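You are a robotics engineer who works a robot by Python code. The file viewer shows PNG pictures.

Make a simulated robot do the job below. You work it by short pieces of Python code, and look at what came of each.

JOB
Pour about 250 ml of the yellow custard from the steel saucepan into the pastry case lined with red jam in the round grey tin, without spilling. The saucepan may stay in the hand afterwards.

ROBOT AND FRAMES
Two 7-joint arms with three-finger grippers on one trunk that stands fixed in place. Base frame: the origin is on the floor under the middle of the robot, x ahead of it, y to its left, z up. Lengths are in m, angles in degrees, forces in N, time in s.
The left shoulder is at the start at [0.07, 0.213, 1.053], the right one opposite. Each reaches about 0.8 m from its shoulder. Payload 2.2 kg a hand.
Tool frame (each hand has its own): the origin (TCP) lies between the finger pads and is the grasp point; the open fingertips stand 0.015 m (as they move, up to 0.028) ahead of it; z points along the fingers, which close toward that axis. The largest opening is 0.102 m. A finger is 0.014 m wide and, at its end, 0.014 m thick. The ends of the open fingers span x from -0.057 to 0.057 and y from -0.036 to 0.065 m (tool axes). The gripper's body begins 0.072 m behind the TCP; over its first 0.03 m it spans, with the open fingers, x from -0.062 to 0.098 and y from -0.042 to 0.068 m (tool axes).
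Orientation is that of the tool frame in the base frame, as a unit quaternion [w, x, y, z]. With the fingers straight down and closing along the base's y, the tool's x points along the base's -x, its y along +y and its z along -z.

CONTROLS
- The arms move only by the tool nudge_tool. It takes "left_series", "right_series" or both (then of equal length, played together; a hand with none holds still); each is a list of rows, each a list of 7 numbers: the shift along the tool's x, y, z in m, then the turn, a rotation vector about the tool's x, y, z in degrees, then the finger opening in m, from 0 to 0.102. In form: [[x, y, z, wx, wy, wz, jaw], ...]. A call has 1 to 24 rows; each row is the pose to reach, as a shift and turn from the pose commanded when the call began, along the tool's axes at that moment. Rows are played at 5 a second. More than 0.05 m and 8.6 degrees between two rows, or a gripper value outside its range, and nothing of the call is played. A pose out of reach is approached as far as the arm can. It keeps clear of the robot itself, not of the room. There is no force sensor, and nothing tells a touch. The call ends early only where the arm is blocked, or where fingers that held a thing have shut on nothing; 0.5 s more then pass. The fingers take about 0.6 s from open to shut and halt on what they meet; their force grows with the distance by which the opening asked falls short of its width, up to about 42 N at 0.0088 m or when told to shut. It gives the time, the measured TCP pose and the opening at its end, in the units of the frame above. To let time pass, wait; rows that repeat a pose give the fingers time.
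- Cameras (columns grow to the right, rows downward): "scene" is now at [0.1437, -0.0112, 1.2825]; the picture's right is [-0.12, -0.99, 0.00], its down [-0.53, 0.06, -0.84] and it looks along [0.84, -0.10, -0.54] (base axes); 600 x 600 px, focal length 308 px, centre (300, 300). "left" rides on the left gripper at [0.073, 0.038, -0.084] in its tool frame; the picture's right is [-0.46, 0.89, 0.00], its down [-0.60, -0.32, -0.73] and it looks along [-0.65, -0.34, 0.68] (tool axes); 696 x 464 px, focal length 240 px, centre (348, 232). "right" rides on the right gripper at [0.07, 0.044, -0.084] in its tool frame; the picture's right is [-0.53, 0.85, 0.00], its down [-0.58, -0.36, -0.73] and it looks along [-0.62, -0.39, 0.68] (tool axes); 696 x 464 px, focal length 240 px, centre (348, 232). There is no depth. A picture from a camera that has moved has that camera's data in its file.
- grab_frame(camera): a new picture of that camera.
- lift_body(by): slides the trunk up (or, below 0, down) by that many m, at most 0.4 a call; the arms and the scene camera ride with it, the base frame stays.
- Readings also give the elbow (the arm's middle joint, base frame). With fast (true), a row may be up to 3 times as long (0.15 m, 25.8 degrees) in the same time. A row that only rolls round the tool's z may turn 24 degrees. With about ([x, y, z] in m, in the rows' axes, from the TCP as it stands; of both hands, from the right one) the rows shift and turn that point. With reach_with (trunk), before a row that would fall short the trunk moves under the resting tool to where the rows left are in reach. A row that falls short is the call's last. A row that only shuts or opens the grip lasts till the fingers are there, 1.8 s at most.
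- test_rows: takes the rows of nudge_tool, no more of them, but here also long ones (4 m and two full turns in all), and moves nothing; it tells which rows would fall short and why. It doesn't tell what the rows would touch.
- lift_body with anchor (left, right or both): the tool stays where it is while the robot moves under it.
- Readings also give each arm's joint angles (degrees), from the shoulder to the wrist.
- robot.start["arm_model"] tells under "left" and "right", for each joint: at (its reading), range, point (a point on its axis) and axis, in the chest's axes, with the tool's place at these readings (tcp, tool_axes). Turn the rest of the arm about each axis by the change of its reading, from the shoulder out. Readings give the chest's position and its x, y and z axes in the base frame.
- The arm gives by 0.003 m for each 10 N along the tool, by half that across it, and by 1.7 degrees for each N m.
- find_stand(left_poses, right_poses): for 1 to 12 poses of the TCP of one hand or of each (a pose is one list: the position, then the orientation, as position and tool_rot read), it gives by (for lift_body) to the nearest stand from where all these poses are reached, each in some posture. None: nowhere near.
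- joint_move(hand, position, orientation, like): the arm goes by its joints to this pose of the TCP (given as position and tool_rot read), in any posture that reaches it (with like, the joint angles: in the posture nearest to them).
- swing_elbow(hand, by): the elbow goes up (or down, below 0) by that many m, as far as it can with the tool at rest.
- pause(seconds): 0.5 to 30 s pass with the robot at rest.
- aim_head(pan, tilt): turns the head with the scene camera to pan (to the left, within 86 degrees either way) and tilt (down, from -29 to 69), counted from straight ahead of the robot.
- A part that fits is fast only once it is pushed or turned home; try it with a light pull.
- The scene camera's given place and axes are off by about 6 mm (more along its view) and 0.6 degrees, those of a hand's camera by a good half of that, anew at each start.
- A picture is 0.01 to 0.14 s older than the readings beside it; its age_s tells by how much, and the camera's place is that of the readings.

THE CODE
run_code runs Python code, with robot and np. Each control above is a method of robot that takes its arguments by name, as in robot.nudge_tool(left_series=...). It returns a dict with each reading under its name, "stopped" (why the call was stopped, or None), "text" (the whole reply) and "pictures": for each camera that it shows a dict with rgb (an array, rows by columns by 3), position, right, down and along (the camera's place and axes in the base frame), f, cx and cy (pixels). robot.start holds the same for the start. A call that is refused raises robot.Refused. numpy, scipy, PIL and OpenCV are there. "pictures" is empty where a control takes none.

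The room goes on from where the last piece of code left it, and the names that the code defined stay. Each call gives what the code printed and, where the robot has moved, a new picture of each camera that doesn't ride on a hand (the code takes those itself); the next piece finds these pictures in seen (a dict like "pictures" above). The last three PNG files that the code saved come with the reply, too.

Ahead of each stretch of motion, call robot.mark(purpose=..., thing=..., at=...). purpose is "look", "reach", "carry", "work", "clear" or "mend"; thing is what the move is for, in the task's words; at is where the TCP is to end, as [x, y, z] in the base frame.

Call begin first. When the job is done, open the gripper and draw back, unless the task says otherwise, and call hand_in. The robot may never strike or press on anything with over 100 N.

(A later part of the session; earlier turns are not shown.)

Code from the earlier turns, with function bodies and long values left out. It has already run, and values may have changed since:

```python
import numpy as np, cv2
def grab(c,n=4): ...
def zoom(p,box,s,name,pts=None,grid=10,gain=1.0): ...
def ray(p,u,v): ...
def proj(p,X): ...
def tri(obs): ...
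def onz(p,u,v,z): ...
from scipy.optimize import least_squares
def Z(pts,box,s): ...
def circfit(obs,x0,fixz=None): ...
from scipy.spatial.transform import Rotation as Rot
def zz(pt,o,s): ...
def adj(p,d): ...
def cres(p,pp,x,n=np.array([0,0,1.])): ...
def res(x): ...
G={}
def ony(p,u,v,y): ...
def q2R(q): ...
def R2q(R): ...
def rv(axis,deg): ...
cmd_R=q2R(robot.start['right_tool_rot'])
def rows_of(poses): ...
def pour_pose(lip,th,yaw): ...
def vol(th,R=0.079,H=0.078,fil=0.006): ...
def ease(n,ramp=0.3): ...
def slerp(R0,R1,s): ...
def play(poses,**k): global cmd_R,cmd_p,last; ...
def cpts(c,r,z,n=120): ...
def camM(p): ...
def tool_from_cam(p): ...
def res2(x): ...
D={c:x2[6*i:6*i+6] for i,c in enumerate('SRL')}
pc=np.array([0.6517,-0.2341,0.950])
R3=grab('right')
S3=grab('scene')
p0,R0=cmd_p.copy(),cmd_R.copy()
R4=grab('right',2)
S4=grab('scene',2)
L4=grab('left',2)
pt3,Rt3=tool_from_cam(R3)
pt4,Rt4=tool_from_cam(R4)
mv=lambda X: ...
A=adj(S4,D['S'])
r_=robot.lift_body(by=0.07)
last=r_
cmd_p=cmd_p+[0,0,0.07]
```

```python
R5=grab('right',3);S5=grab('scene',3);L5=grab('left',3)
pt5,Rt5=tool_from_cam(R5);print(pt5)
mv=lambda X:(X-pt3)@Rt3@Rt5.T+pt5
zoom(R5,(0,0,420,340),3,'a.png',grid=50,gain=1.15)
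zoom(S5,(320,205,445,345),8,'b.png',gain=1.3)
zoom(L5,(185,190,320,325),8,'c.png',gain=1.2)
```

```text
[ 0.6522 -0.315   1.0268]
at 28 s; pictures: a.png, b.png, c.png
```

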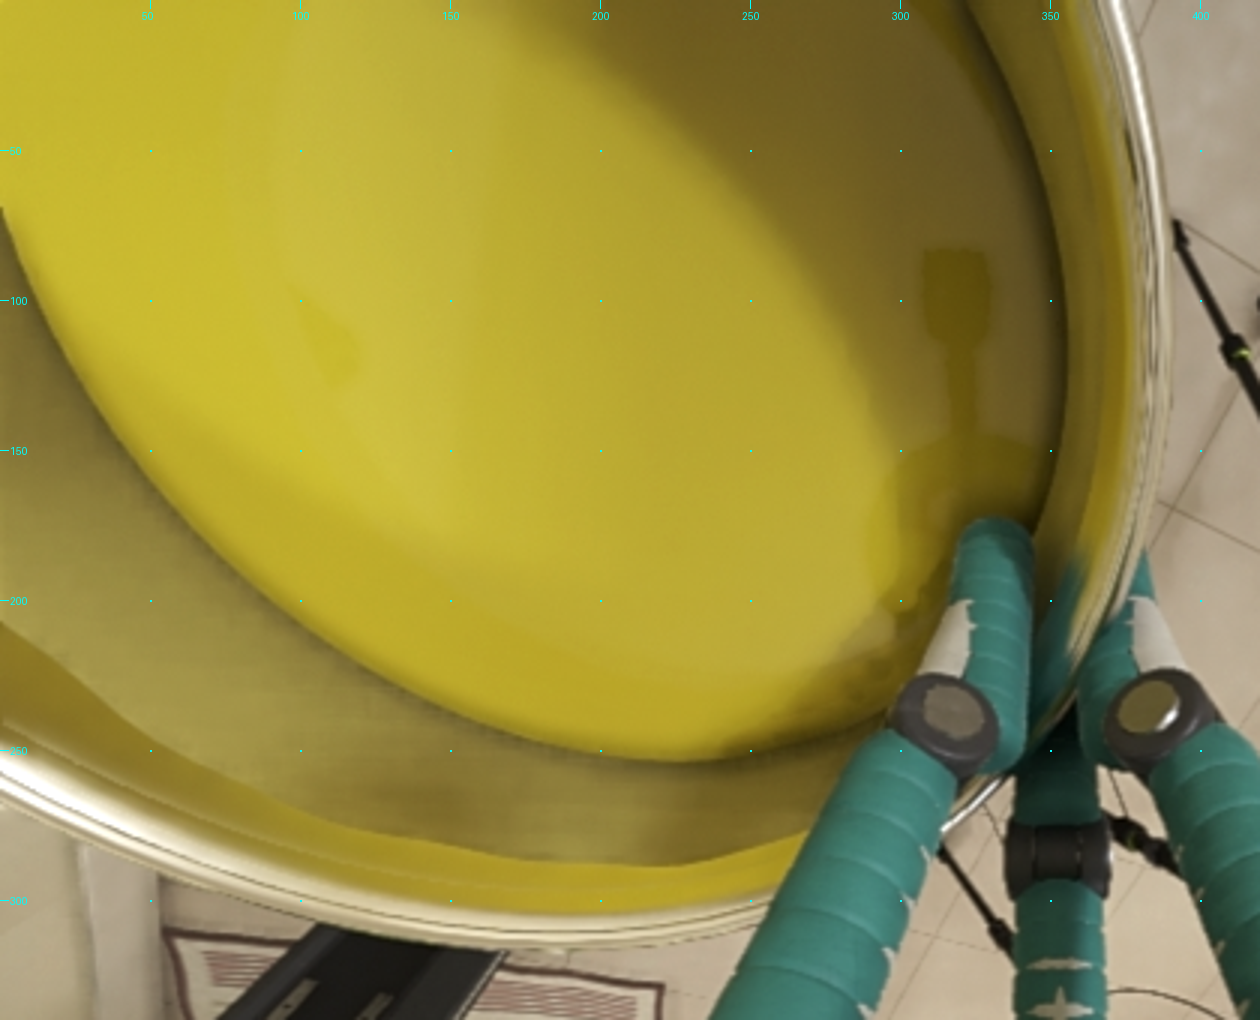

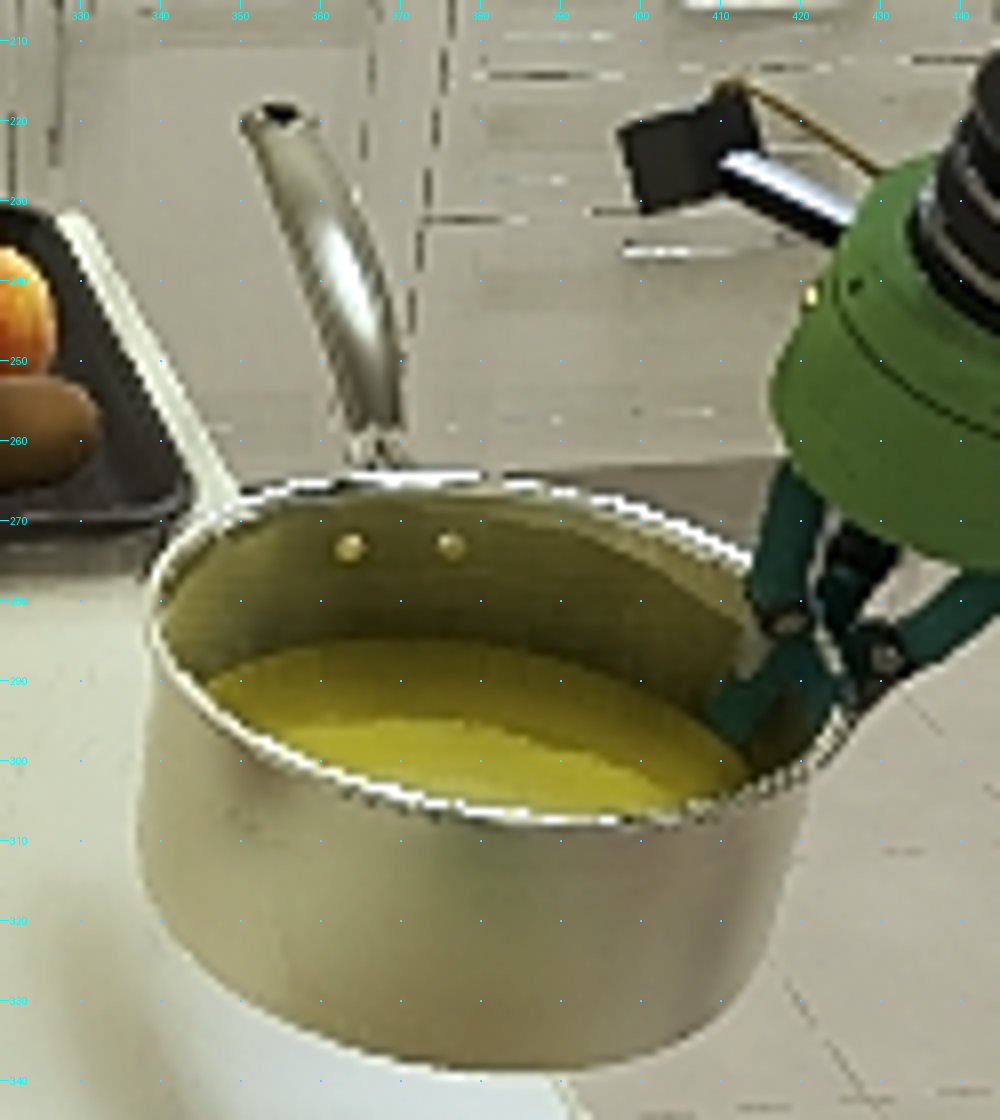

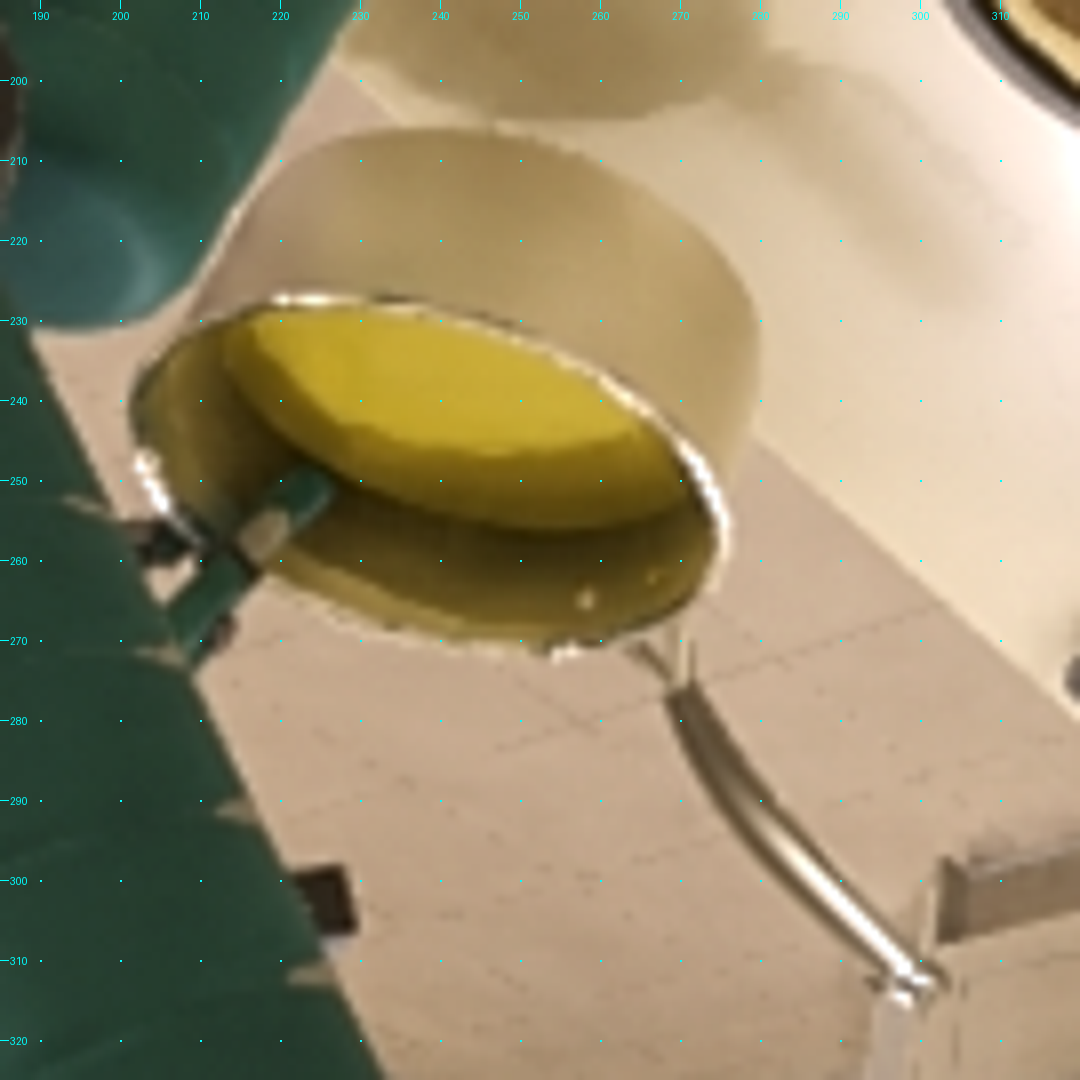

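```python
RR,RI=0.0839,0.0795
def frame(n):
    n=n/np.linalg.norm(n);a=np.cross([0,1.,0],n);a/=np.linalg.norm(a);return a,np.cross(n,a),n
TH=np.linspace(0,2*np.pi,721)
def ring(c,n,r,h=0,th=TH):
    a,b_,n=frame(n);return c+n*h+r*(np.outer(np.cos(th),a)+np.outer(np.sin(th),b_))
def liq(c,n,zl,th=TH,r=None):
    X=ring(c,n,r or RI,0,th);n=n/np.linalg.norm(n);return X+np.outer((zl-X[:,2])/n[2],n)
def cdist(p,X,pp):
    ok=(X-p['position'])@p['along']>0.01;q=proj(p,X);q[~ok]=1e5;o=[]
    for a in pp:
        i=min(np.linalg.norm(q-a,axis=1).argmin(),len(q)-2);t=q[i+1]-q[i];t/=np.linalg.norm(t)
        o.append(t[0]*(a-q[i])[1]-t[1]*(a-q[i])[0])
    return np.array(o)
def panfit(views,c0,n0,z0):
    def un(x): return x[:3],Rot.from_rotvec([x[3],x[4],0]).apply([0,0,1.]),x[5]
    def rs(x):
        c,n,zl=un(x);o=list(x[6:]/0.001)
        for k,(p,rp,lp,w) in enumerate(views):
            q=dict(p);q['position']=p['position']+x[6+3*k:9+3*k]
            if len(rp):o+=list(cdist(q,ring(c,n,RR),rp)/w)
            if len(lp):o+=list(cdist(q,liq(c,n,zl),lp)/w)
        return np.array(o)
    ax=np.cross([0,0,1.],n0);ax=ax/(np.linalg.norm(ax)+1e-12)*np.arccos(n0[2])
    r=least_squares(rs,np.r_[c0,ax[:2],z0,np.zeros(3*len(views))],x_scale=0.01,loss='soft_l1')
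    c,n,zl=un(r.x)
    print('rms',np.sqrt(np.mean(r.fun**2)).round(2),'c',c,'n',n,'tilt',np.degrees(np.arccos(n[2])).round(2),'az',np.degrees(np.arctan2(n[1],n[0])).round(1),'zl',round(zl,4),'axis depth',round((c[2]-zl)/n[2],4),r.x[6:])
    return c,n,zl,r.x[6:].reshape(-1,3)
V5=[(adj(R5,D['R']),Z([(30,800),(150,850),(300,902),(450,932),(600,940),(720,925),(975,805),(1105,630),(1145,500),(1163,350),(1155,200),(1120,30)],(0,0),3),Z([(12,245),(75,378),(160,495),(290,620),(430,705),(570,750),(690,762),(820,738),(1050,485),(1067,350),(1050,200),(1010,85),(975,15)],(0,0),3),1.0),
(adj(S5,D['S']),Z([(153,620),(180,555),(230,513),(320,486),(450,479),(560,492),(650,513),(730,550),(835,730),(700,810),(600,820),(480,812),(380,792),(270,750),(190,690)],(320,205),8),Z([(215,680),(280,650),(400,638),(500,645),(600,672),(680,708),(745,770)],(320,205),8),0.5),
(adj(L5,D['L']),Z([(145,470),(170,517),(350,612),(450,643),(565,652),(680,610),(722,530),(700,470),(610,390),(500,335),(400,308),(300,299),(135,400)],(185,190),8),Z([(235,390),(280,445),(380,497),(480,523),(580,528),(680,510)],(185,190),8),0.5)]
c5,n5,zl5,_=panfit(V5,mv(pc),np.array([0.001,0,1.])/np.hypot(.001,1),0.99)
panfit(V5[:1],mv(pc),n5,0.99);panfit(V5[1:],mv(pc),n5,0.99)
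hole5=tri([(V5[1][0],*zz((280,114),(320,205),8)),(V5[2][0],*zz((908,985),(185,190),8))]);print(hole5)
c_t=Rt5.T@(c5-pt5);n_t=Rt5.T@n5;h_t=Rt5.T@(hole5[0]-pt5)
# tin again from the raised cameras
zoom(S5,(160,295,310,405),7,'a.png',gain=1.3,pts=proj(V5[1][0],cpts(G['tin'],G['tin'][3],G['tin'][2],60)))
```

```text
rms 0.77 c [ 0.6576 -0.2322  1.0378] n [-0.0076 -0.0126  0.9999] tilt 0.84 az -121.2 zl 0.9906 axis depth 0.0472 [ 0.0003  0.     -0.0002  0.0002  0.0006  0.     -0.0006 -0.0006  0.0002]
rms 0.37 c [ 0.6554 -0.2327  1.0394] n [-0.0455 -0.0258  0.9986] tilt 3.0 az -150.5 zl 0.9908 axis depth 0.0487 [-0. -0.  0.]
rms 0.85 c [ 0.6589 -0.233   1.0371] n [-0.0058 -0.006   1.    ] tilt 0.48 az -134.2 zl 0.9891 axis depth 0.0479 [ 0.0003  0.0004 -0.0001 -0.0003 -0.0004  0.0001]
(array([ 0.931 , -0.2492,  1.0781]), [array([-0.1,  0.2]), array([-0.1,  0.2])])
at 28 s; pictures: a.png
```

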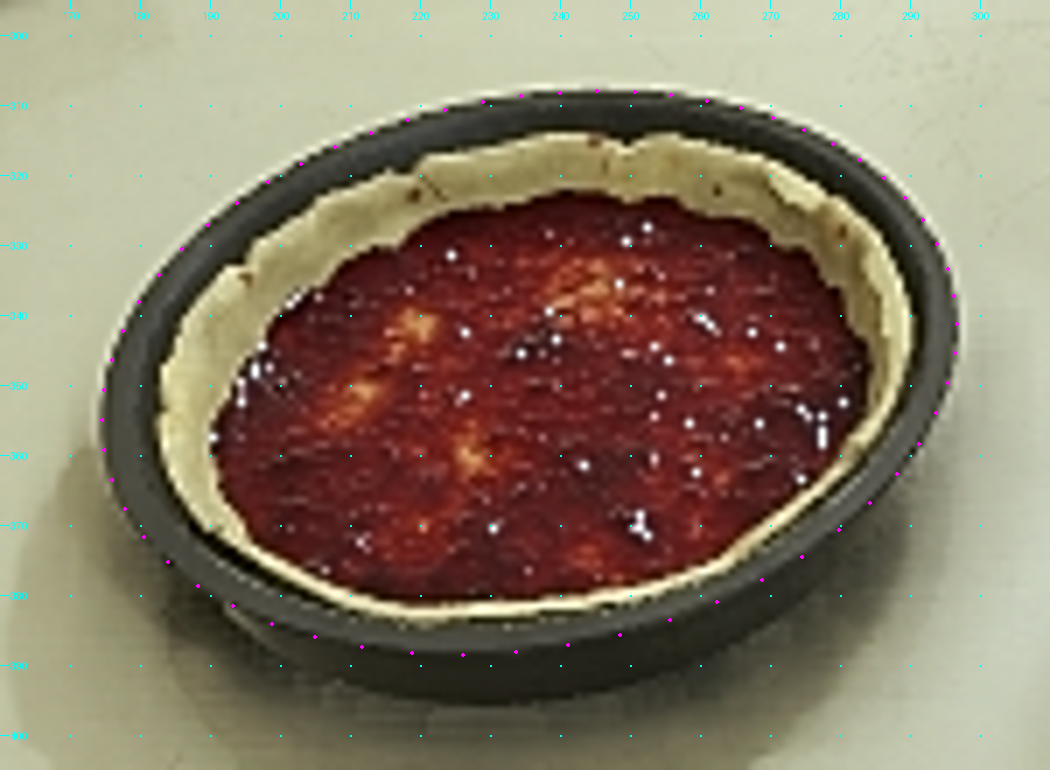

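```python
def panR(th,az):   # pan frame: y toward the lip, z up the axis
    return rv([0,0,1],az-90)@rv([1,0,0],-th)
az0=87.
yv=rv([0,0,1],az0-90)@[0,1,0];yv=yv-n5*(yv@n5);yv/=np.linalg.norm(yv)
Rp5=np.c_[np.cross(yv,n5),yv,n5]; lip5=c5+RR*yv
R_pc=Rp5.T@cmd_R; p_pc=Rp5.T@(cmd_p-lip5)
def cmd_for(lip,Rp): return np.array(lip)+Rp@p_pc,Rp@R_pc
LIP=np.array([0.657,0.050]);AZ=115.
lipz=lambda th:0.928+0.08*np.cos(np.radians(th))
n=24;s1=np.r_[ease(21,0.4),1,1,1];s2=np.r_[np.zeros(4),ease(20,0.4)]
poses=[]
for a,b_ in zip(s1,s2):
    th=27*b_; Rp=slerp(Rp5@panR(0,az0).T,np.eye(3),a)@panR(th,az0+(AZ-az0)*a)
    lip=np.r_[lip5[:2]+(LIP-lip5[:2])*a,lipz(th)+(lip5[2]-lipz(0))*(1-a)]
    poses.append((*cmd_for(lip,Rp),0.0))
    w=poses[-1][0]-0.2135*poses[-1][1][:,2]
    print(round(th,1),lip,round(np.linalg.norm(lip[:2]-G['crust'][:2]),3),round(np.linalg.norm(w-[0.07,-0.213,1.123]),3))
ext=[(*cmd_for(np.r_[LIP,lipz(t)],panR(t,AZ)),0.0) for t in (32,38,44,50,56)]
t1=robot.test_rows(right_series=rows_of(poses))['text'];t2=robot.test_rows(right_series=rows_of(poses[1::2]+ext))['text'];print(t1,'|',t2)
if t1==t2=='every row is in reach':
    robot.mark(purpose='carry',thing='steel saucepan',at=[float(v) for v in poses[-1][0]])
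    play(poses)
```

```text
0.0 [ 0.6619 -0.148   1.0388] 0.213 0.531
0.0 [ 0.6619 -0.1459  1.0385] 0.211 0.532
0.0 [ 0.6618 -0.1414  1.0378] 0.207 0.533
0.0 [ 0.6616 -0.1345  1.0367] 0.2 0.534
0.1 [ 0.6614 -0.125   1.0352] 0.19 0.536
0.4 [ 0.6611 -0.1134  1.0334] 0.179 0.539
1.1 [ 0.6607 -0.1001  1.0313] 0.165 0.543
2.1 [ 0.6604 -0.0858  1.0291] 0.151 0.547
3.5 [ 0.66   -0.0712  1.0267] 0.136 0.551
5.3 [ 0.6597 -0.0565  1.0242] 0.122 0.556
7.2 [ 0.6593 -0.0419  1.0217] 0.107 0.56
9.3 [ 0.6589 -0.0272  1.019 ] 0.093 0.565
11.4 [ 0.6586 -0.0126  1.0162] 0.078 0.57
13.5 [0.6582 0.0017 1.0133] 0.064 0.576
15.6 [0.6579 0.015  1.0105] 0.05 0.58
17.7 [0.6576 0.0266 1.0079] 0.039 0.585
19.8 [0.6573 0.0361 1.0055] 0.029 0.588
21.7 [0.6572 0.043  1.0034] 0.023 0.59
23.5 [0.6571 0.0474 1.0018] 0.018 0.591
24.9 [0.657  0.0496 1.0006] 0.016 0.591
25.9 [0.657  0.05   0.9999] 0.016 0.591
26.6 [0.657  0.05   0.9995] 0.016 0.591
26.9 [0.657  0.05   0.9993] 0.016 0.59
27.0 [0.657  0.05   0.9993] 0.016 0.59
right hand would fall short: row 17, 18, 19, 20, 21, 22, 23, 24 (row 17: the arm is stretched; short by 0.012 m and 2.0 degrees; the last pose is in reach with the trunk moved by 0.05 m; with reach_with the robot looks for a place from which the rows are in reach) | right hand would fall short: row 9, 10, 11, 12, 13, 14 (row 9: the arm is stretched; short by 0.023 m and 4.0 degrees; another posture of the arm reaches the last pose; with reach_with the robot looks for a place from which the rows are in reach)
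at 31 s; pictures: scene
```

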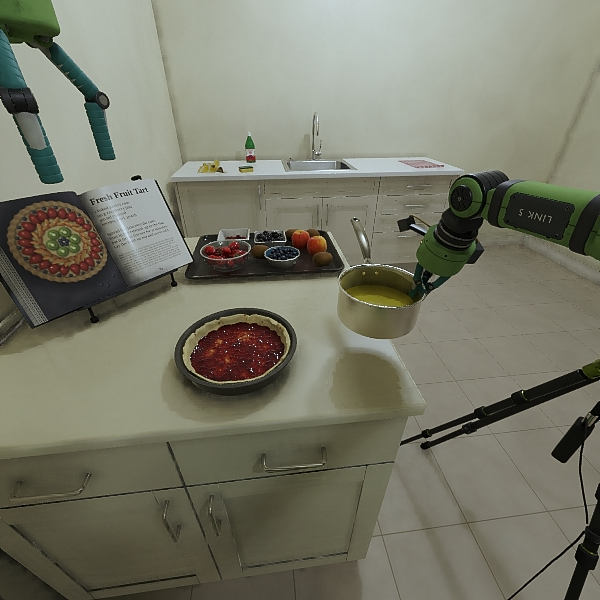

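```python
tc=G['crust'][:2]
for L_ in [(0.645,0.045),(0.635,0.045),(0.63,0.04),(0.625,0.045)]:
  for az in (80,90,100,110,120):
    d=np.array([np.cos(np.radians(az)),np.sin(np.radians(az))]);o=[]
    for t in (20,27,35,45,52):
        p,R=cmd_for(np.r_[L_,lipz(t)],panR(t,az));o.append(round(np.linalg.norm(p-0.2135*R[:,2]-[0.07,-0.213,1.123]),3))
    print(L_,az,np.array(o),'lip',np.linalg.norm(L_-tc).round(3),'land',np.linalg.norm(L_+0.025*d-tc).round(3),'heel',np.linalg.norm(L_-0.055*d-tc).round(3))
```

```text
(0.645, 0.045) 80 [0.526 0.543 0.563 0.589 0.607] lip 0.026 land 0.013 heel 0.079
(0.645, 0.045) 90 [0.538 0.549 0.563 0.581 0.594] lip 0.026 land 0.017 heel 0.077
(0.645, 0.045) 100 [0.553 0.558 0.565 0.575 0.583] lip 0.026 land 0.021 heel 0.075
(0.645, 0.045) 110 [0.572 0.571 0.57  0.571 0.573] lip 0.026 land 0.025 heel 0.072
(0.645, 0.045) 120 [0.592 0.586 0.578 0.57  0.566] lip 0.026 land 0.029 heel 0.069
(0.635, 0.045) 80 [0.516 0.534 0.554 0.58  0.599] lip 0.033 land 0.023 heel 0.083
(0.635, 0.045) 90 [0.528 0.54  0.554 0.572 0.586] lip 0.033 land 0.027 heel 0.08
(0.635, 0.045) 100 [0.544 0.549 0.556 0.566 0.574] lip 0.033 land 0.031 heel 0.076
(0.635, 0.045) 110 [0.562 0.561 0.561 0.563 0.565] lip 0.033 land 0.035 heel 0.072
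(0.635, 0.045) 120 [0.583 0.576 0.569 0.561 0.557] lip 0.033 land 0.039 heel 0.068
(0.63, 0.04) 80 [0.51  0.527 0.548 0.574 0.592] lip 0.04 land 0.027 heel 0.089
(0.63, 0.04) 90 [0.522 0.533 0.547 0.566 0.579] lip 0.04 land 0.031 heel 0.086
(0.63, 0.04) 100 [0.538 0.543 0.55  0.56  0.568] lip 0.04 land 0.036 heel 0.082
(0.63, 0.04) 110 [0.556 0.555 0.555 0.556 0.558] lip 0.04 land 0.04 heel 0.078
(0.63, 0.04) 120 [0.577 0.57  0.563 0.555 0.55 ] lip 0.04 land 0.044 heel 0.073
(0.625, 0.045) 80 [0.507 0.525 0.545 0.572 0.591] lip 0.042 land 0.032 heel 0.087
(0.625, 0.045) 90 [0.519 0.531 0.545 0.564 0.578] lip 0.042 land 0.037 heel 0.084
(0.625, 0.045) 100 [0.534 0.54  0.547 0.558 0.566] lip 0.042 land 0.041 heel 0.079
(0.625, 0.045) 110 [0.553 0.552 0.552 0.554 0.556] lip 0.042 land 0.045 heel 0.074
(0.625, 0.045) 120 [0.573 0.567 0.56  0.553 0.548] lip 0.042 land 0.049 heel 0.068
at 31 s; pictures: none, as the robot has not moved
```

```python
LIP=np.array([0.636,0.046]);AZ=100.
poses=[]
for a,b_ in zip(s1,s2):
    th=27*b_; Rp=slerp(Rp5@panR(0,az0).T,np.eye(3),a)@panR(th,az0+(AZ-az0)*a)
    lip=np.r_[lip5[:2]+(LIP-lip5[:2])*a,lipz(th)+(lip5[2]-lipz(0))*(1-a)]
    poses.append((*cmd_for(lip,Rp),0.0))
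ext=[(*cmd_for(np.r_[LIP,lipz(t)],panR(t,AZ)),0.0) for t in (32,38,44,48,52)]
t1=robot.test_rows(right_series=rows_of(poses))['text'];t2=robot.test_rows(right_series=rows_of(poses[1::2]+ext))['text'];print(t1,'|',t2)
def look(n=2):
    global Rv,Sv,Lv,cP,nP
    Rv=adj(grab('right',n),D['R']);Sv=adj(grab('scene',n),D['S']);Lv=adj(grab('left',n),D['L'])
    Rraw=robot.grab_frame(camera='right')['pictures']['right'];pt,Rt=tool_from_cam(Rraw)
    cP=pt+Rt@c_t;nP=Rt@n_t;print('pred c',cP,'tilt',np.degrees(np.arccos(nP[2])))
    zoom(Rv,(0,0,420,340),3,'a.png',grid=50,gain=1.15)
    zoom(Sv,(170,215,350,405),6,'b.png',gain=1.3)
    zoom(Lv,(255,100,425,290),6,'c.png',gain=1.2)
if t1==t2=='every row is in reach':
    robot.mark(purpose='carry',thing='steel saucepan',at=[float(v) for v in poses[-1][0]])
    play(poses); cur=27
    look()
```

```text
every row is in reach | every row is in reach
t: 37.9
left_position: [0.4481, 0.1732, 1.312]
left_tool_rot: [-0.001, 0.0, 1.0, -0.001]
left_gripper_width: 0.0997
left_joint angles: [154.7, 11.5, -139.0, 49.0, 152.6, -115.1, 23.2]
left_elbow: [0.2191, 0.2539, 1.3839]
right_position: [0.6591, -0.1045, 1.0667]
right_tool_rot: [0.248, 0.756, 0.603, 0.056]
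right_gripper_width: 0.0064
right_joint angles: [118.3, 0.9, -124.4, 49.6, -76.2, 80.3, -35.4]
right_elbow: [0.3445, -0.1974, 1.2535]
right joints allow a turn about the tool's z of: [210.0, -130.0]
trunk travel left (down, up): [-0.66, 0.28]
chest position: [0.0013, -0.0001, 1.1225]
chest axes: [[1.0, 0.0, -0.0019], [0.0, 1.0, -0.0002], [0.0019, 0.0002, 1.0]]
head pan, tilt: [-6.8, 32.4]
err [ 0.001  -0.0008 -0.0038] [-1.4083  0.1517 -0.0229]
pred c [ 0.6471 -0.0253  1.0373] tilt 26.42378227037104
at 41 s; pictures: scene, a.png, b.png, c.png
```

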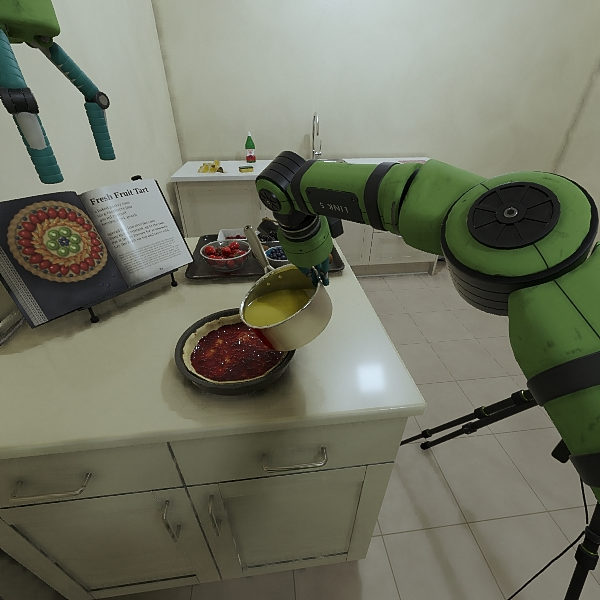

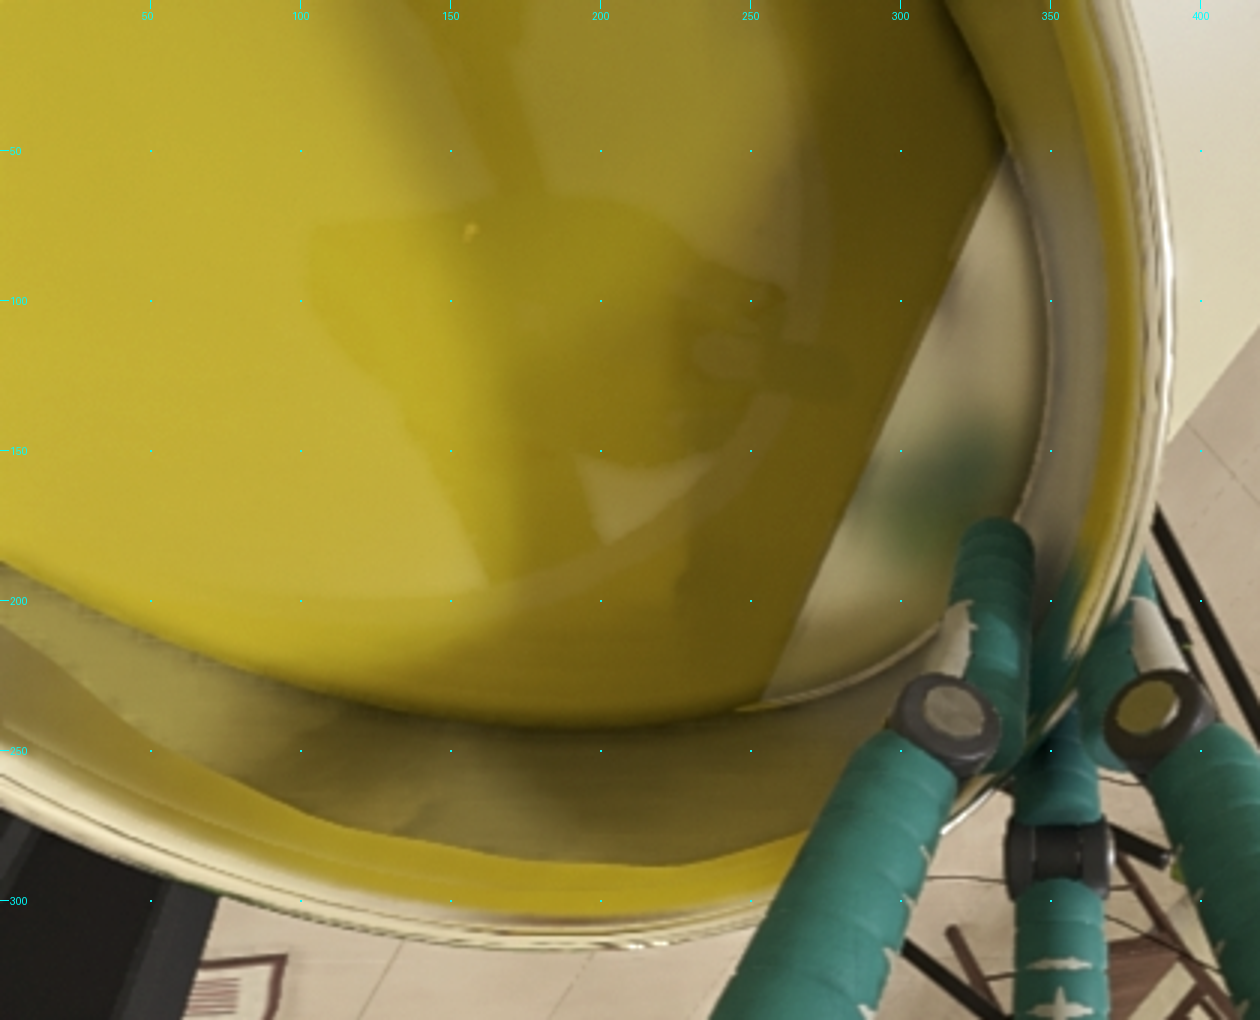

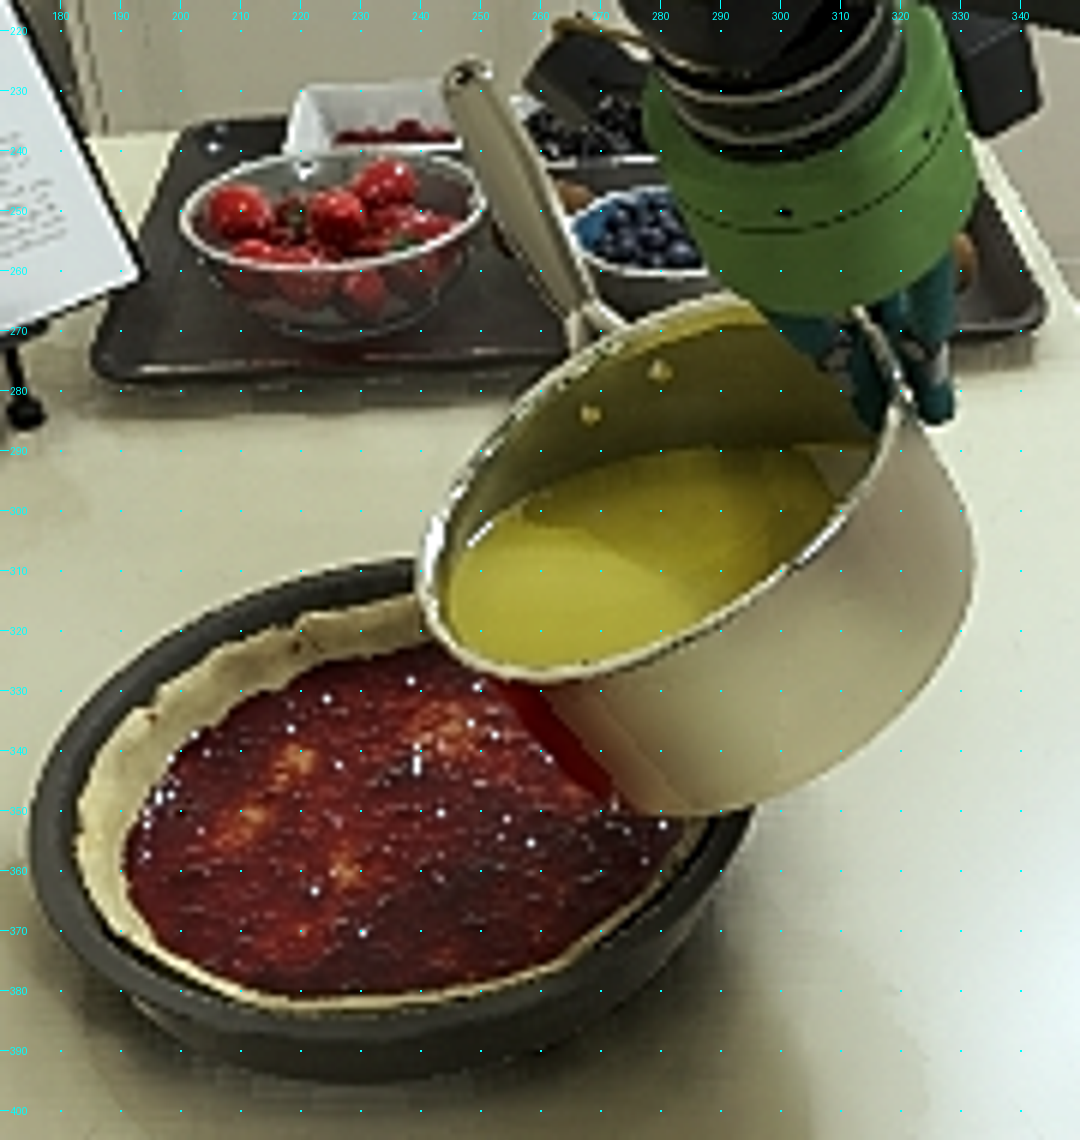

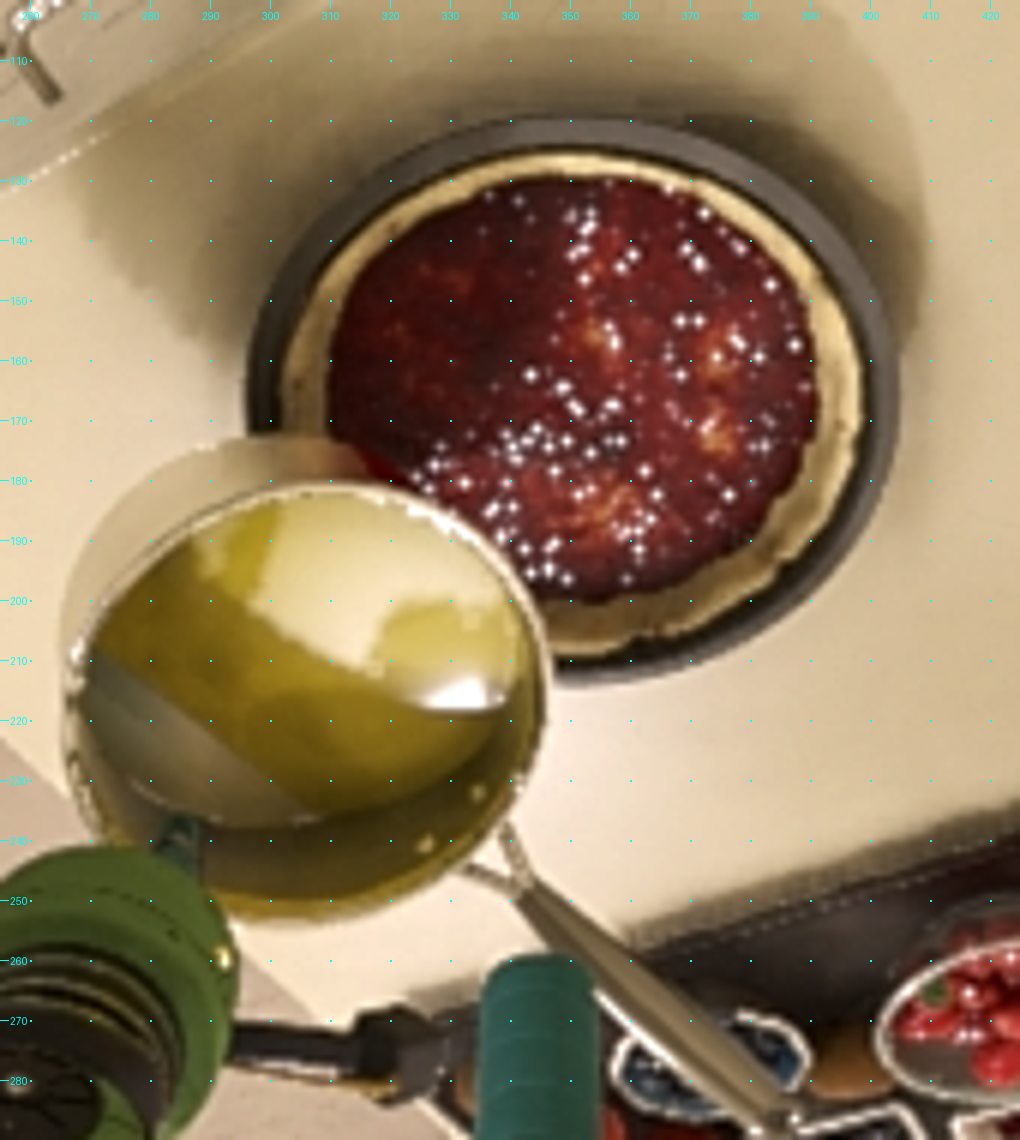

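```python
zR=lambda p:Z(p,(0,0),3);zS=lambda p:Z(p,(170,215),6);zL=lambda p:Z(p,(255,100),6)
rimHand=zR([(30,803),(150,853),(300,904),(450,933),(600,942),(720,927),(975,805),(1107,630),(1148,500),(1168,350),(1161,200),(1126,30)])
V6=[(Rv,rimHand,zR([(10,565),(130,630),(280,682),(440,716),(580,728),(700,719),(995,110),(950,8)]),1.0),
(Sv,zS([(424,585),(436,530),(480,455),(530,395),(600,345),(680,308),(730,298),(885,360),(897,410),(868,485),(820,545),(750,603),(670,650),(590,673),(520,676),(460,655)]),zS([(470,545),(530,494),(600,463),(700,446),(780,443),(446,600)]),0.5),
(Lv,zL([(72,700),(85,630),(140,555),(220,503),(320,485),(400,500),(470,540),(530,610),(550,690),(520,780),(460,860),(380,908),(290,923),(82,790)]),zL([(340,815),(410,790),(470,745),(505,700)]),0.5)]
c6,n6,zl6,off=panfit(V6,cP,nP,cP[2]-0.042)
def depthH(V,off,c,n,zl,pts_):
    for k,pp in pts_:
        q=dict(V[k][0]);q['position']=q['position']+off[k]
        print(k,[round(float((c-onz(q,*a,zl))@n),4) for a in pp])
depthH(V6,off,c6,n6,zl6,[(0,zR([(995,175),(940,295),(880,430),(820,565),(770,680)])),(2,zL([(110,665),(200,732),(290,800)]))])
def volume(c,n,zl,H,R=RI,fil=0.004):
    th=np.arccos(n[2]);zs=(np.arange(800)+.5)/800*H
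    rr=np.where(zs<fil,R-fil+np.sqrt(np.maximum(fil**2-(fil-zs)**2,0)),R)
    x0=(c[2]-(H-zs)*np.cos(th)-zl)/np.sin(th);k=np.clip(x0/rr,-1,1)
    return np.sum(rr**2*(np.arccos(k)-k*np.sqrt(1-k*k)))*H/800*1e6
for H in (0.074,0.076,0.078): print(H,volume(c5,n5,zl5,H),volume(c6,n6,zl6,H))
X=ring(c6,n6,RR);print('lip',X[X[:,2].argmin()]);X=ring(c6,n6,0.08,-0.08);print('heel',X[X[:,2].argmin()])
q=dict(Rv);q['position']=q['position']+off[0]
for a in zR([(1015,180),(1042,280),(1048,370),(1030,480),(900,655),(800,698)]):
    o,d=ray(q,*a);X=o+d*((c6-0.074*n6-o)@n6)/(d@n6);print('bottom r',np.linalg.norm(X-(c6-0.074*n6)).round(4))
for t in range(29,50,2):
    n_=panR(t,100)[:,2];print(t,round(volume(np.zeros(3),n_,-0.083*np.sin(np.radians(t)),0.076)))
```

```text
rms 0.89 c [ 0.6463 -0.0257  1.0376] n [-0.0838  0.4328  0.8976] tilt 26.16 az 101.0 zl 0.994 axis depth 0.0486 [-0.0002 -0.0002 -0.0007  0.0002  0.0003  0.0002 -0.0001 -0.0001  0.0005]
0 [0.0709, 0.0705, 0.0703, 0.07, 0.0698]
2 [0.0721, 0.0723, 0.0728]
0.074 530.4142988879979 515.4097961744019
0.076 570.1247416557558 550.8906483814301
0.078 609.8364019171408 587.2918224748605
lip [0.6323 0.0482 1.0007]
heel [0.6396 0.0102 0.9306]
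bottom r 0.0776
bottom r 0.078
bottom r 0.0784
bottom r 0.0789
bottom r 0.0804
bottom r 0.0813
29 606
31 548
33 495
35 447
37 404
39 365
41 330
43 298
45 269
47 242
49 217
at 41 s; pictures: none, as the robot has not moved
```

```python
def tilt_to(t1,n,ramp=0.25):
    global cur
    ps=[(*cmd_for(np.r_[LIP,lipz(t)],panR(t,AZ)),0.0) for t in cur+(t1-cur)*ease(n,ramp)]
    robot.mark(purpose='work',thing='pour the yellow custard into the pastry case',at=[float(v) for v in ps[-1][0]])
    play(ps);cur=t1
tilt_to(42,24,0.15)
look(1)
```

```text
t: 46.2
left_position: [0.448, 0.173, 1.312]
left_tool_rot: [-0.001, 0.0, 1.0, -0.001]
left_gripper_width: 0.0997
left_joint angles: [154.6, 11.4, -138.9, 48.8, 152.6, -115.3, 23.2]
left_elbow: [0.2174, 0.2527, 1.3843]
right_position: [0.656, -0.0818, 1.0912]
right_tool_rot: [0.355, 0.717, 0.6, -0.003]
right_gripper_width: 0.0064
right_joint angles: [116.8, -10.0, -125.3, 39.9, -84.7, 89.3, -38.5]
right_elbow: [0.3417, -0.1392, 1.2374]
right joints allow a turn about the tool's z of: [210.0, -130.0]
trunk travel left (down, up): [-0.66, 0.28]
chest position: [0.0011, -0.0003, 1.122]
chest axes: [[1.0, 0.0, -0.0017], [0.0, 1.0, 0.0], [0.0017, 0.0, 1.0]]
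head pan, tilt: [-6.8, 32.4]
err [ 0.002  -0.0013 -0.0042] [-1.1105  0.1215 -0.0435]
pred c [ 0.644  -0.0115  1.0435] tilt 41.16119627323683
at 48 s; pictures: scene, a.png, b.png, c.png
```

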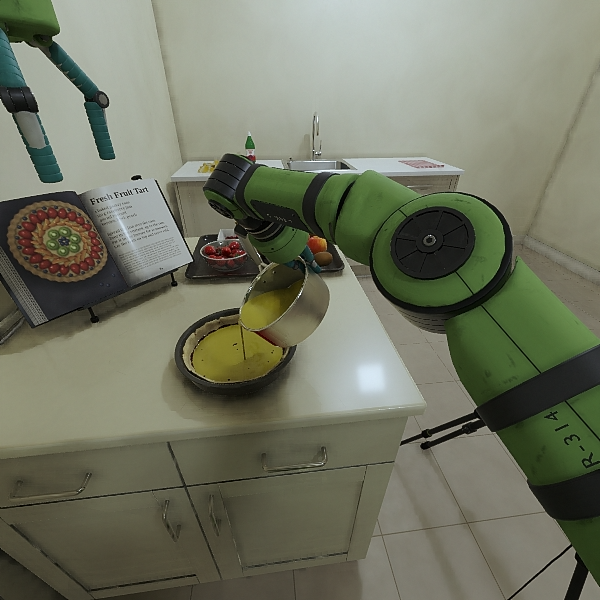

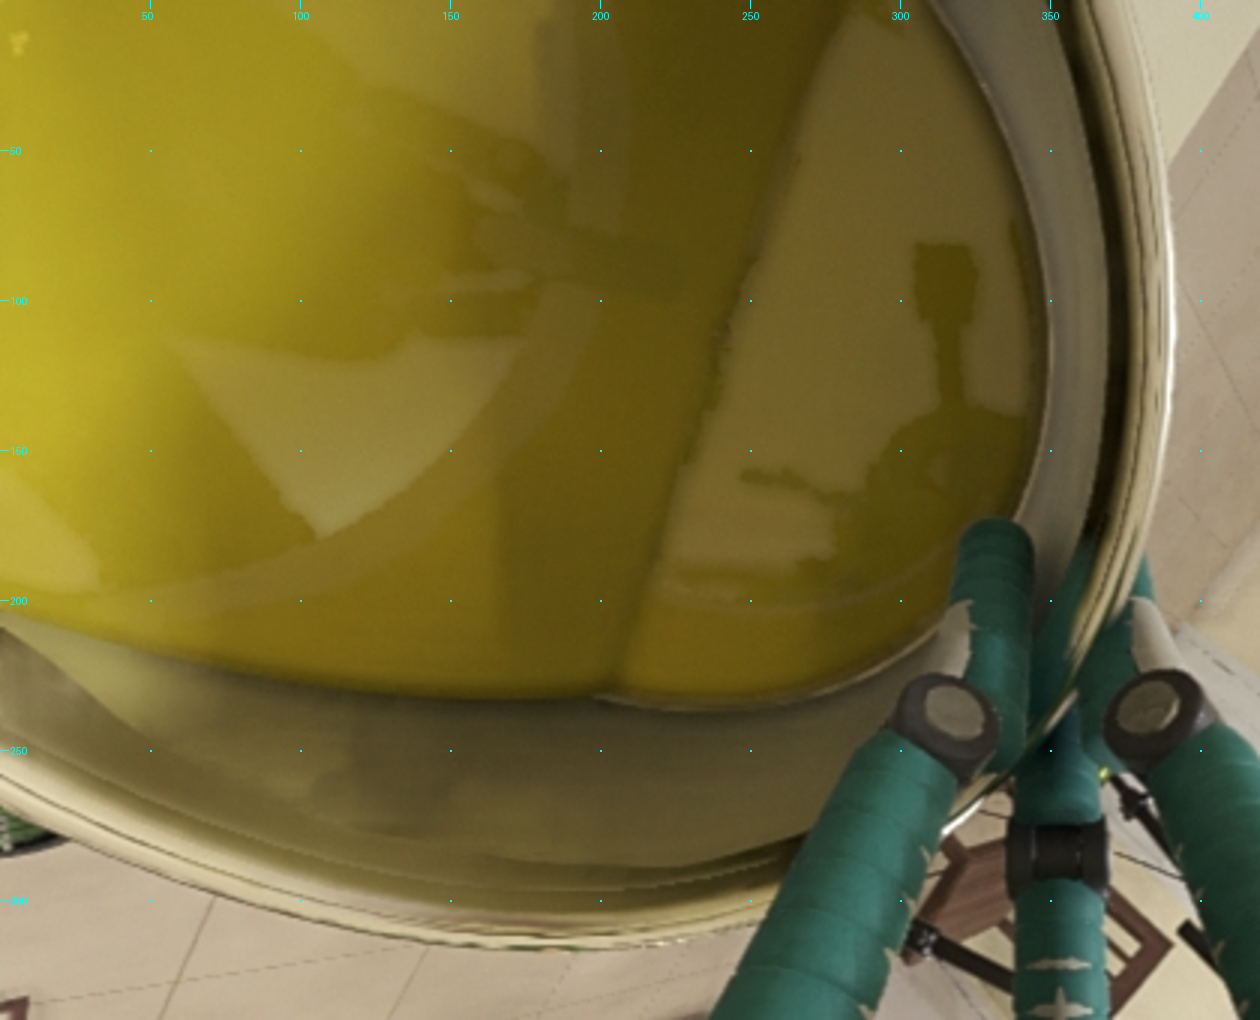

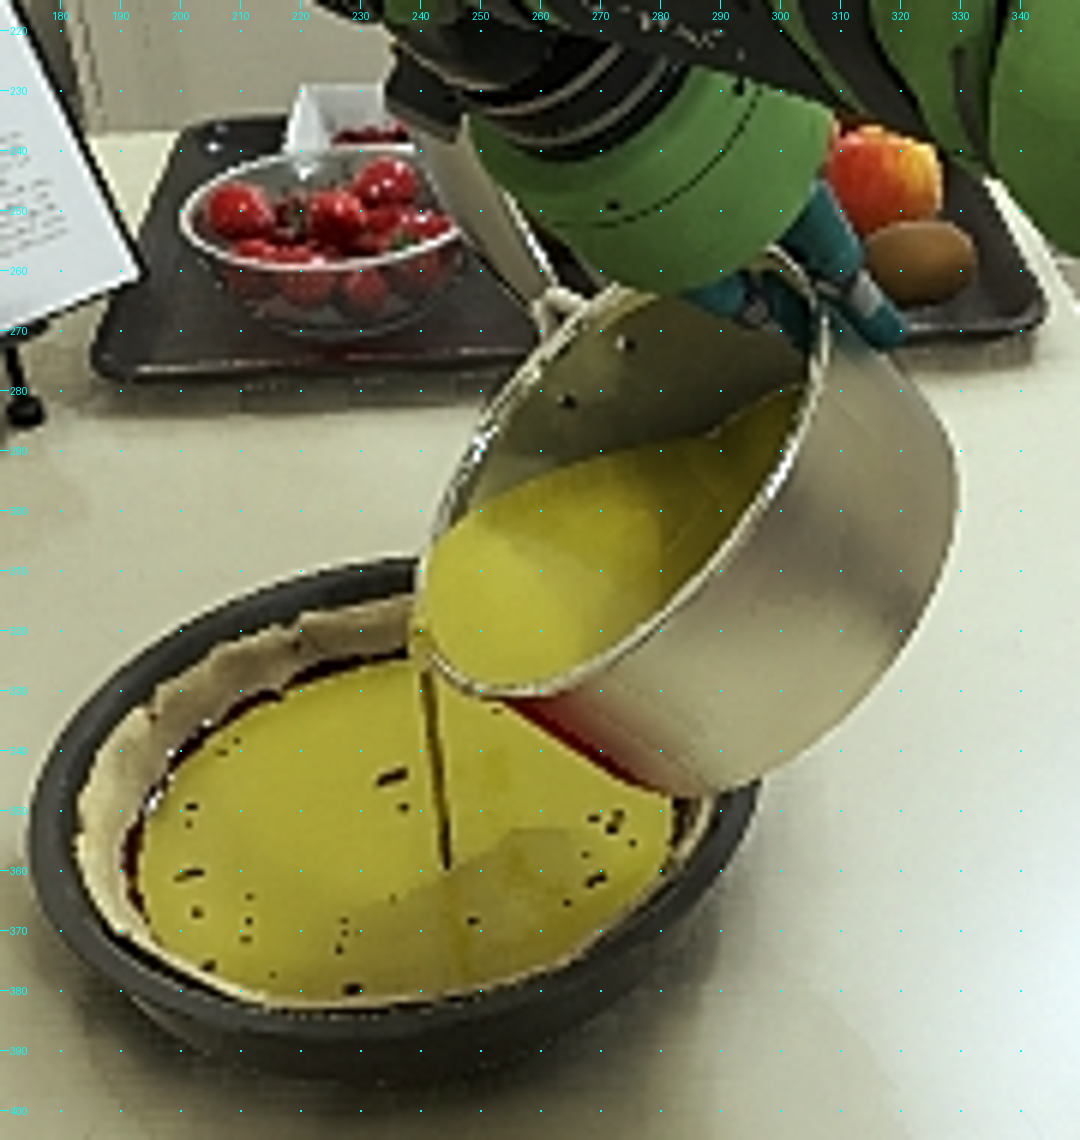

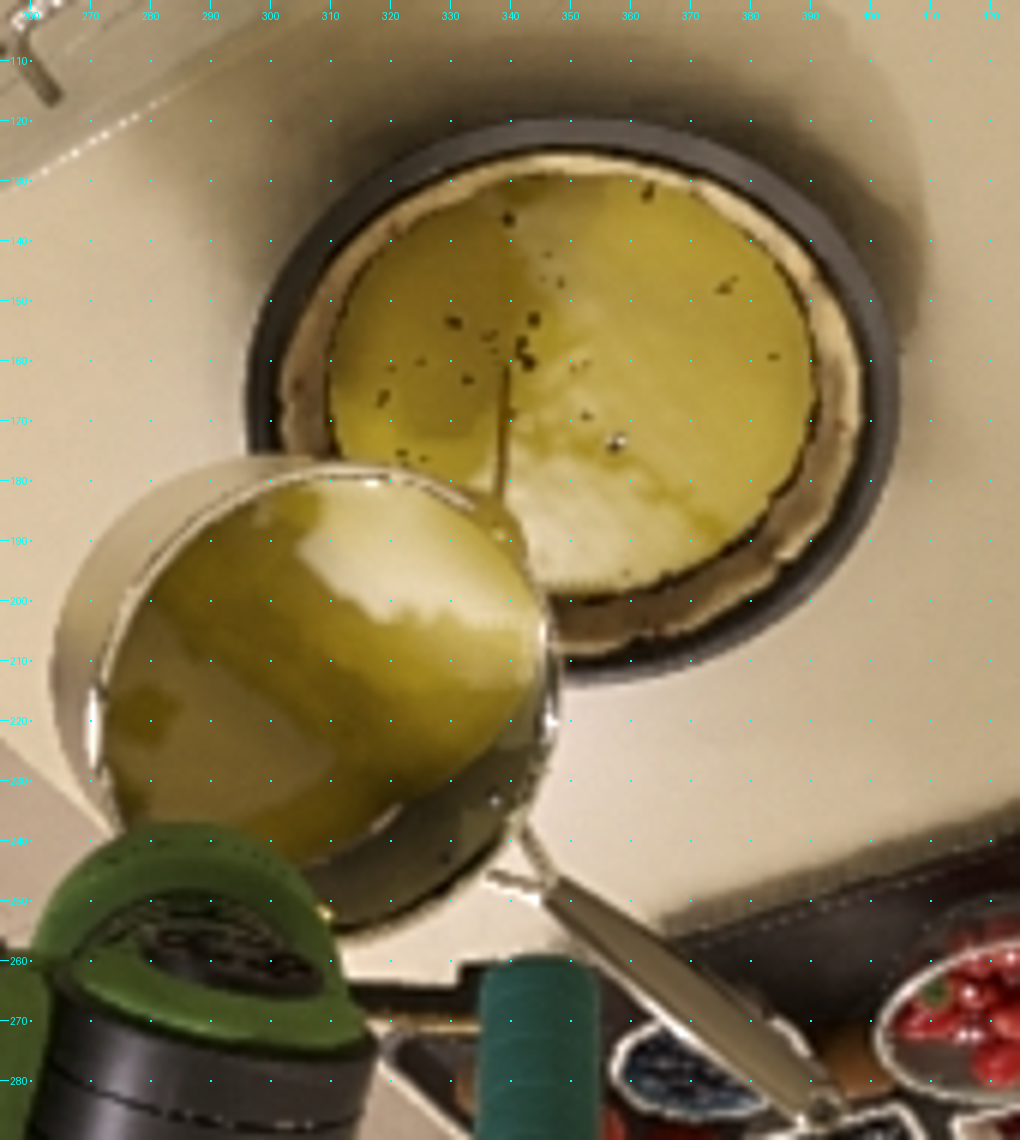

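```python
V7=[(Rv,rimHand+[0.2,0.2],zR([(10,614),(130,648),(280,680),(400,695),(520,699),(580,696)]),1.0),
(Sv,zS([(420,590),(440,520),(482,440),(540,355),(600,298),(775,255),(815,295),(822,350),(805,415),(778,480),(720,565),(650,635),(570,680),(500,691),(450,675)]),zS([(460,520),(520,484),(580,459),(660,440)]),0.5),
(Lv,zL([(94,720),(112,635),(160,555),(230,497),(310,473),(375,479),(440,497),(545,630),(553,720),(515,815),(450,885),(370,928),(110,810)]),zL([(420,790),(470,755),(510,710),(530,660)]),0.5)]
c7,n7,zl7,off=panfit(V7,cP,nP,cP[2]-0.052)
depthH(V7,off,c7,n7,zl7,[(0,zR([(825,40),(775,180),(735,310),(690,440),(650,570),(620,670)]))])
X=ring(c7,n7,RR);print('lip',X[X[:,2].argmin()])
for H in (0.071,0.073,0.076): print(H,volume(c5,n5,zl5,H),volume(c6,n6,zl6,H),volume(c7,n7,zl7,H))
look(2)
```

```text
rms 0.86 c [ 0.6444 -0.013   1.0432] n [-0.1145  0.6432  0.7571] tilt 40.79 az 100.1 zl 0.9976 axis depth 0.0603 [ 0.0007 -0.0011 -0.001  -0.      0.0001 -0.     -0.0007  0.0009  0.0011]
0 [0.0697, 0.0694, 0.0698, 0.0696, 0.0701, 0.0707]
lip [0.6336 0.0496 0.9884]
0.071 470.8470619240835 464.046504782296 403.58097574588464
0.073 510.5572894598403 498.03405101421134 427.722235626912
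0.076 570.1247416557558 550.8906483814301 465.290479026742
pred c [ 0.6439 -0.0114  1.0436] tilt 41.137983374368304
at 52 s; pictures: a.png, b.png, c.png
```

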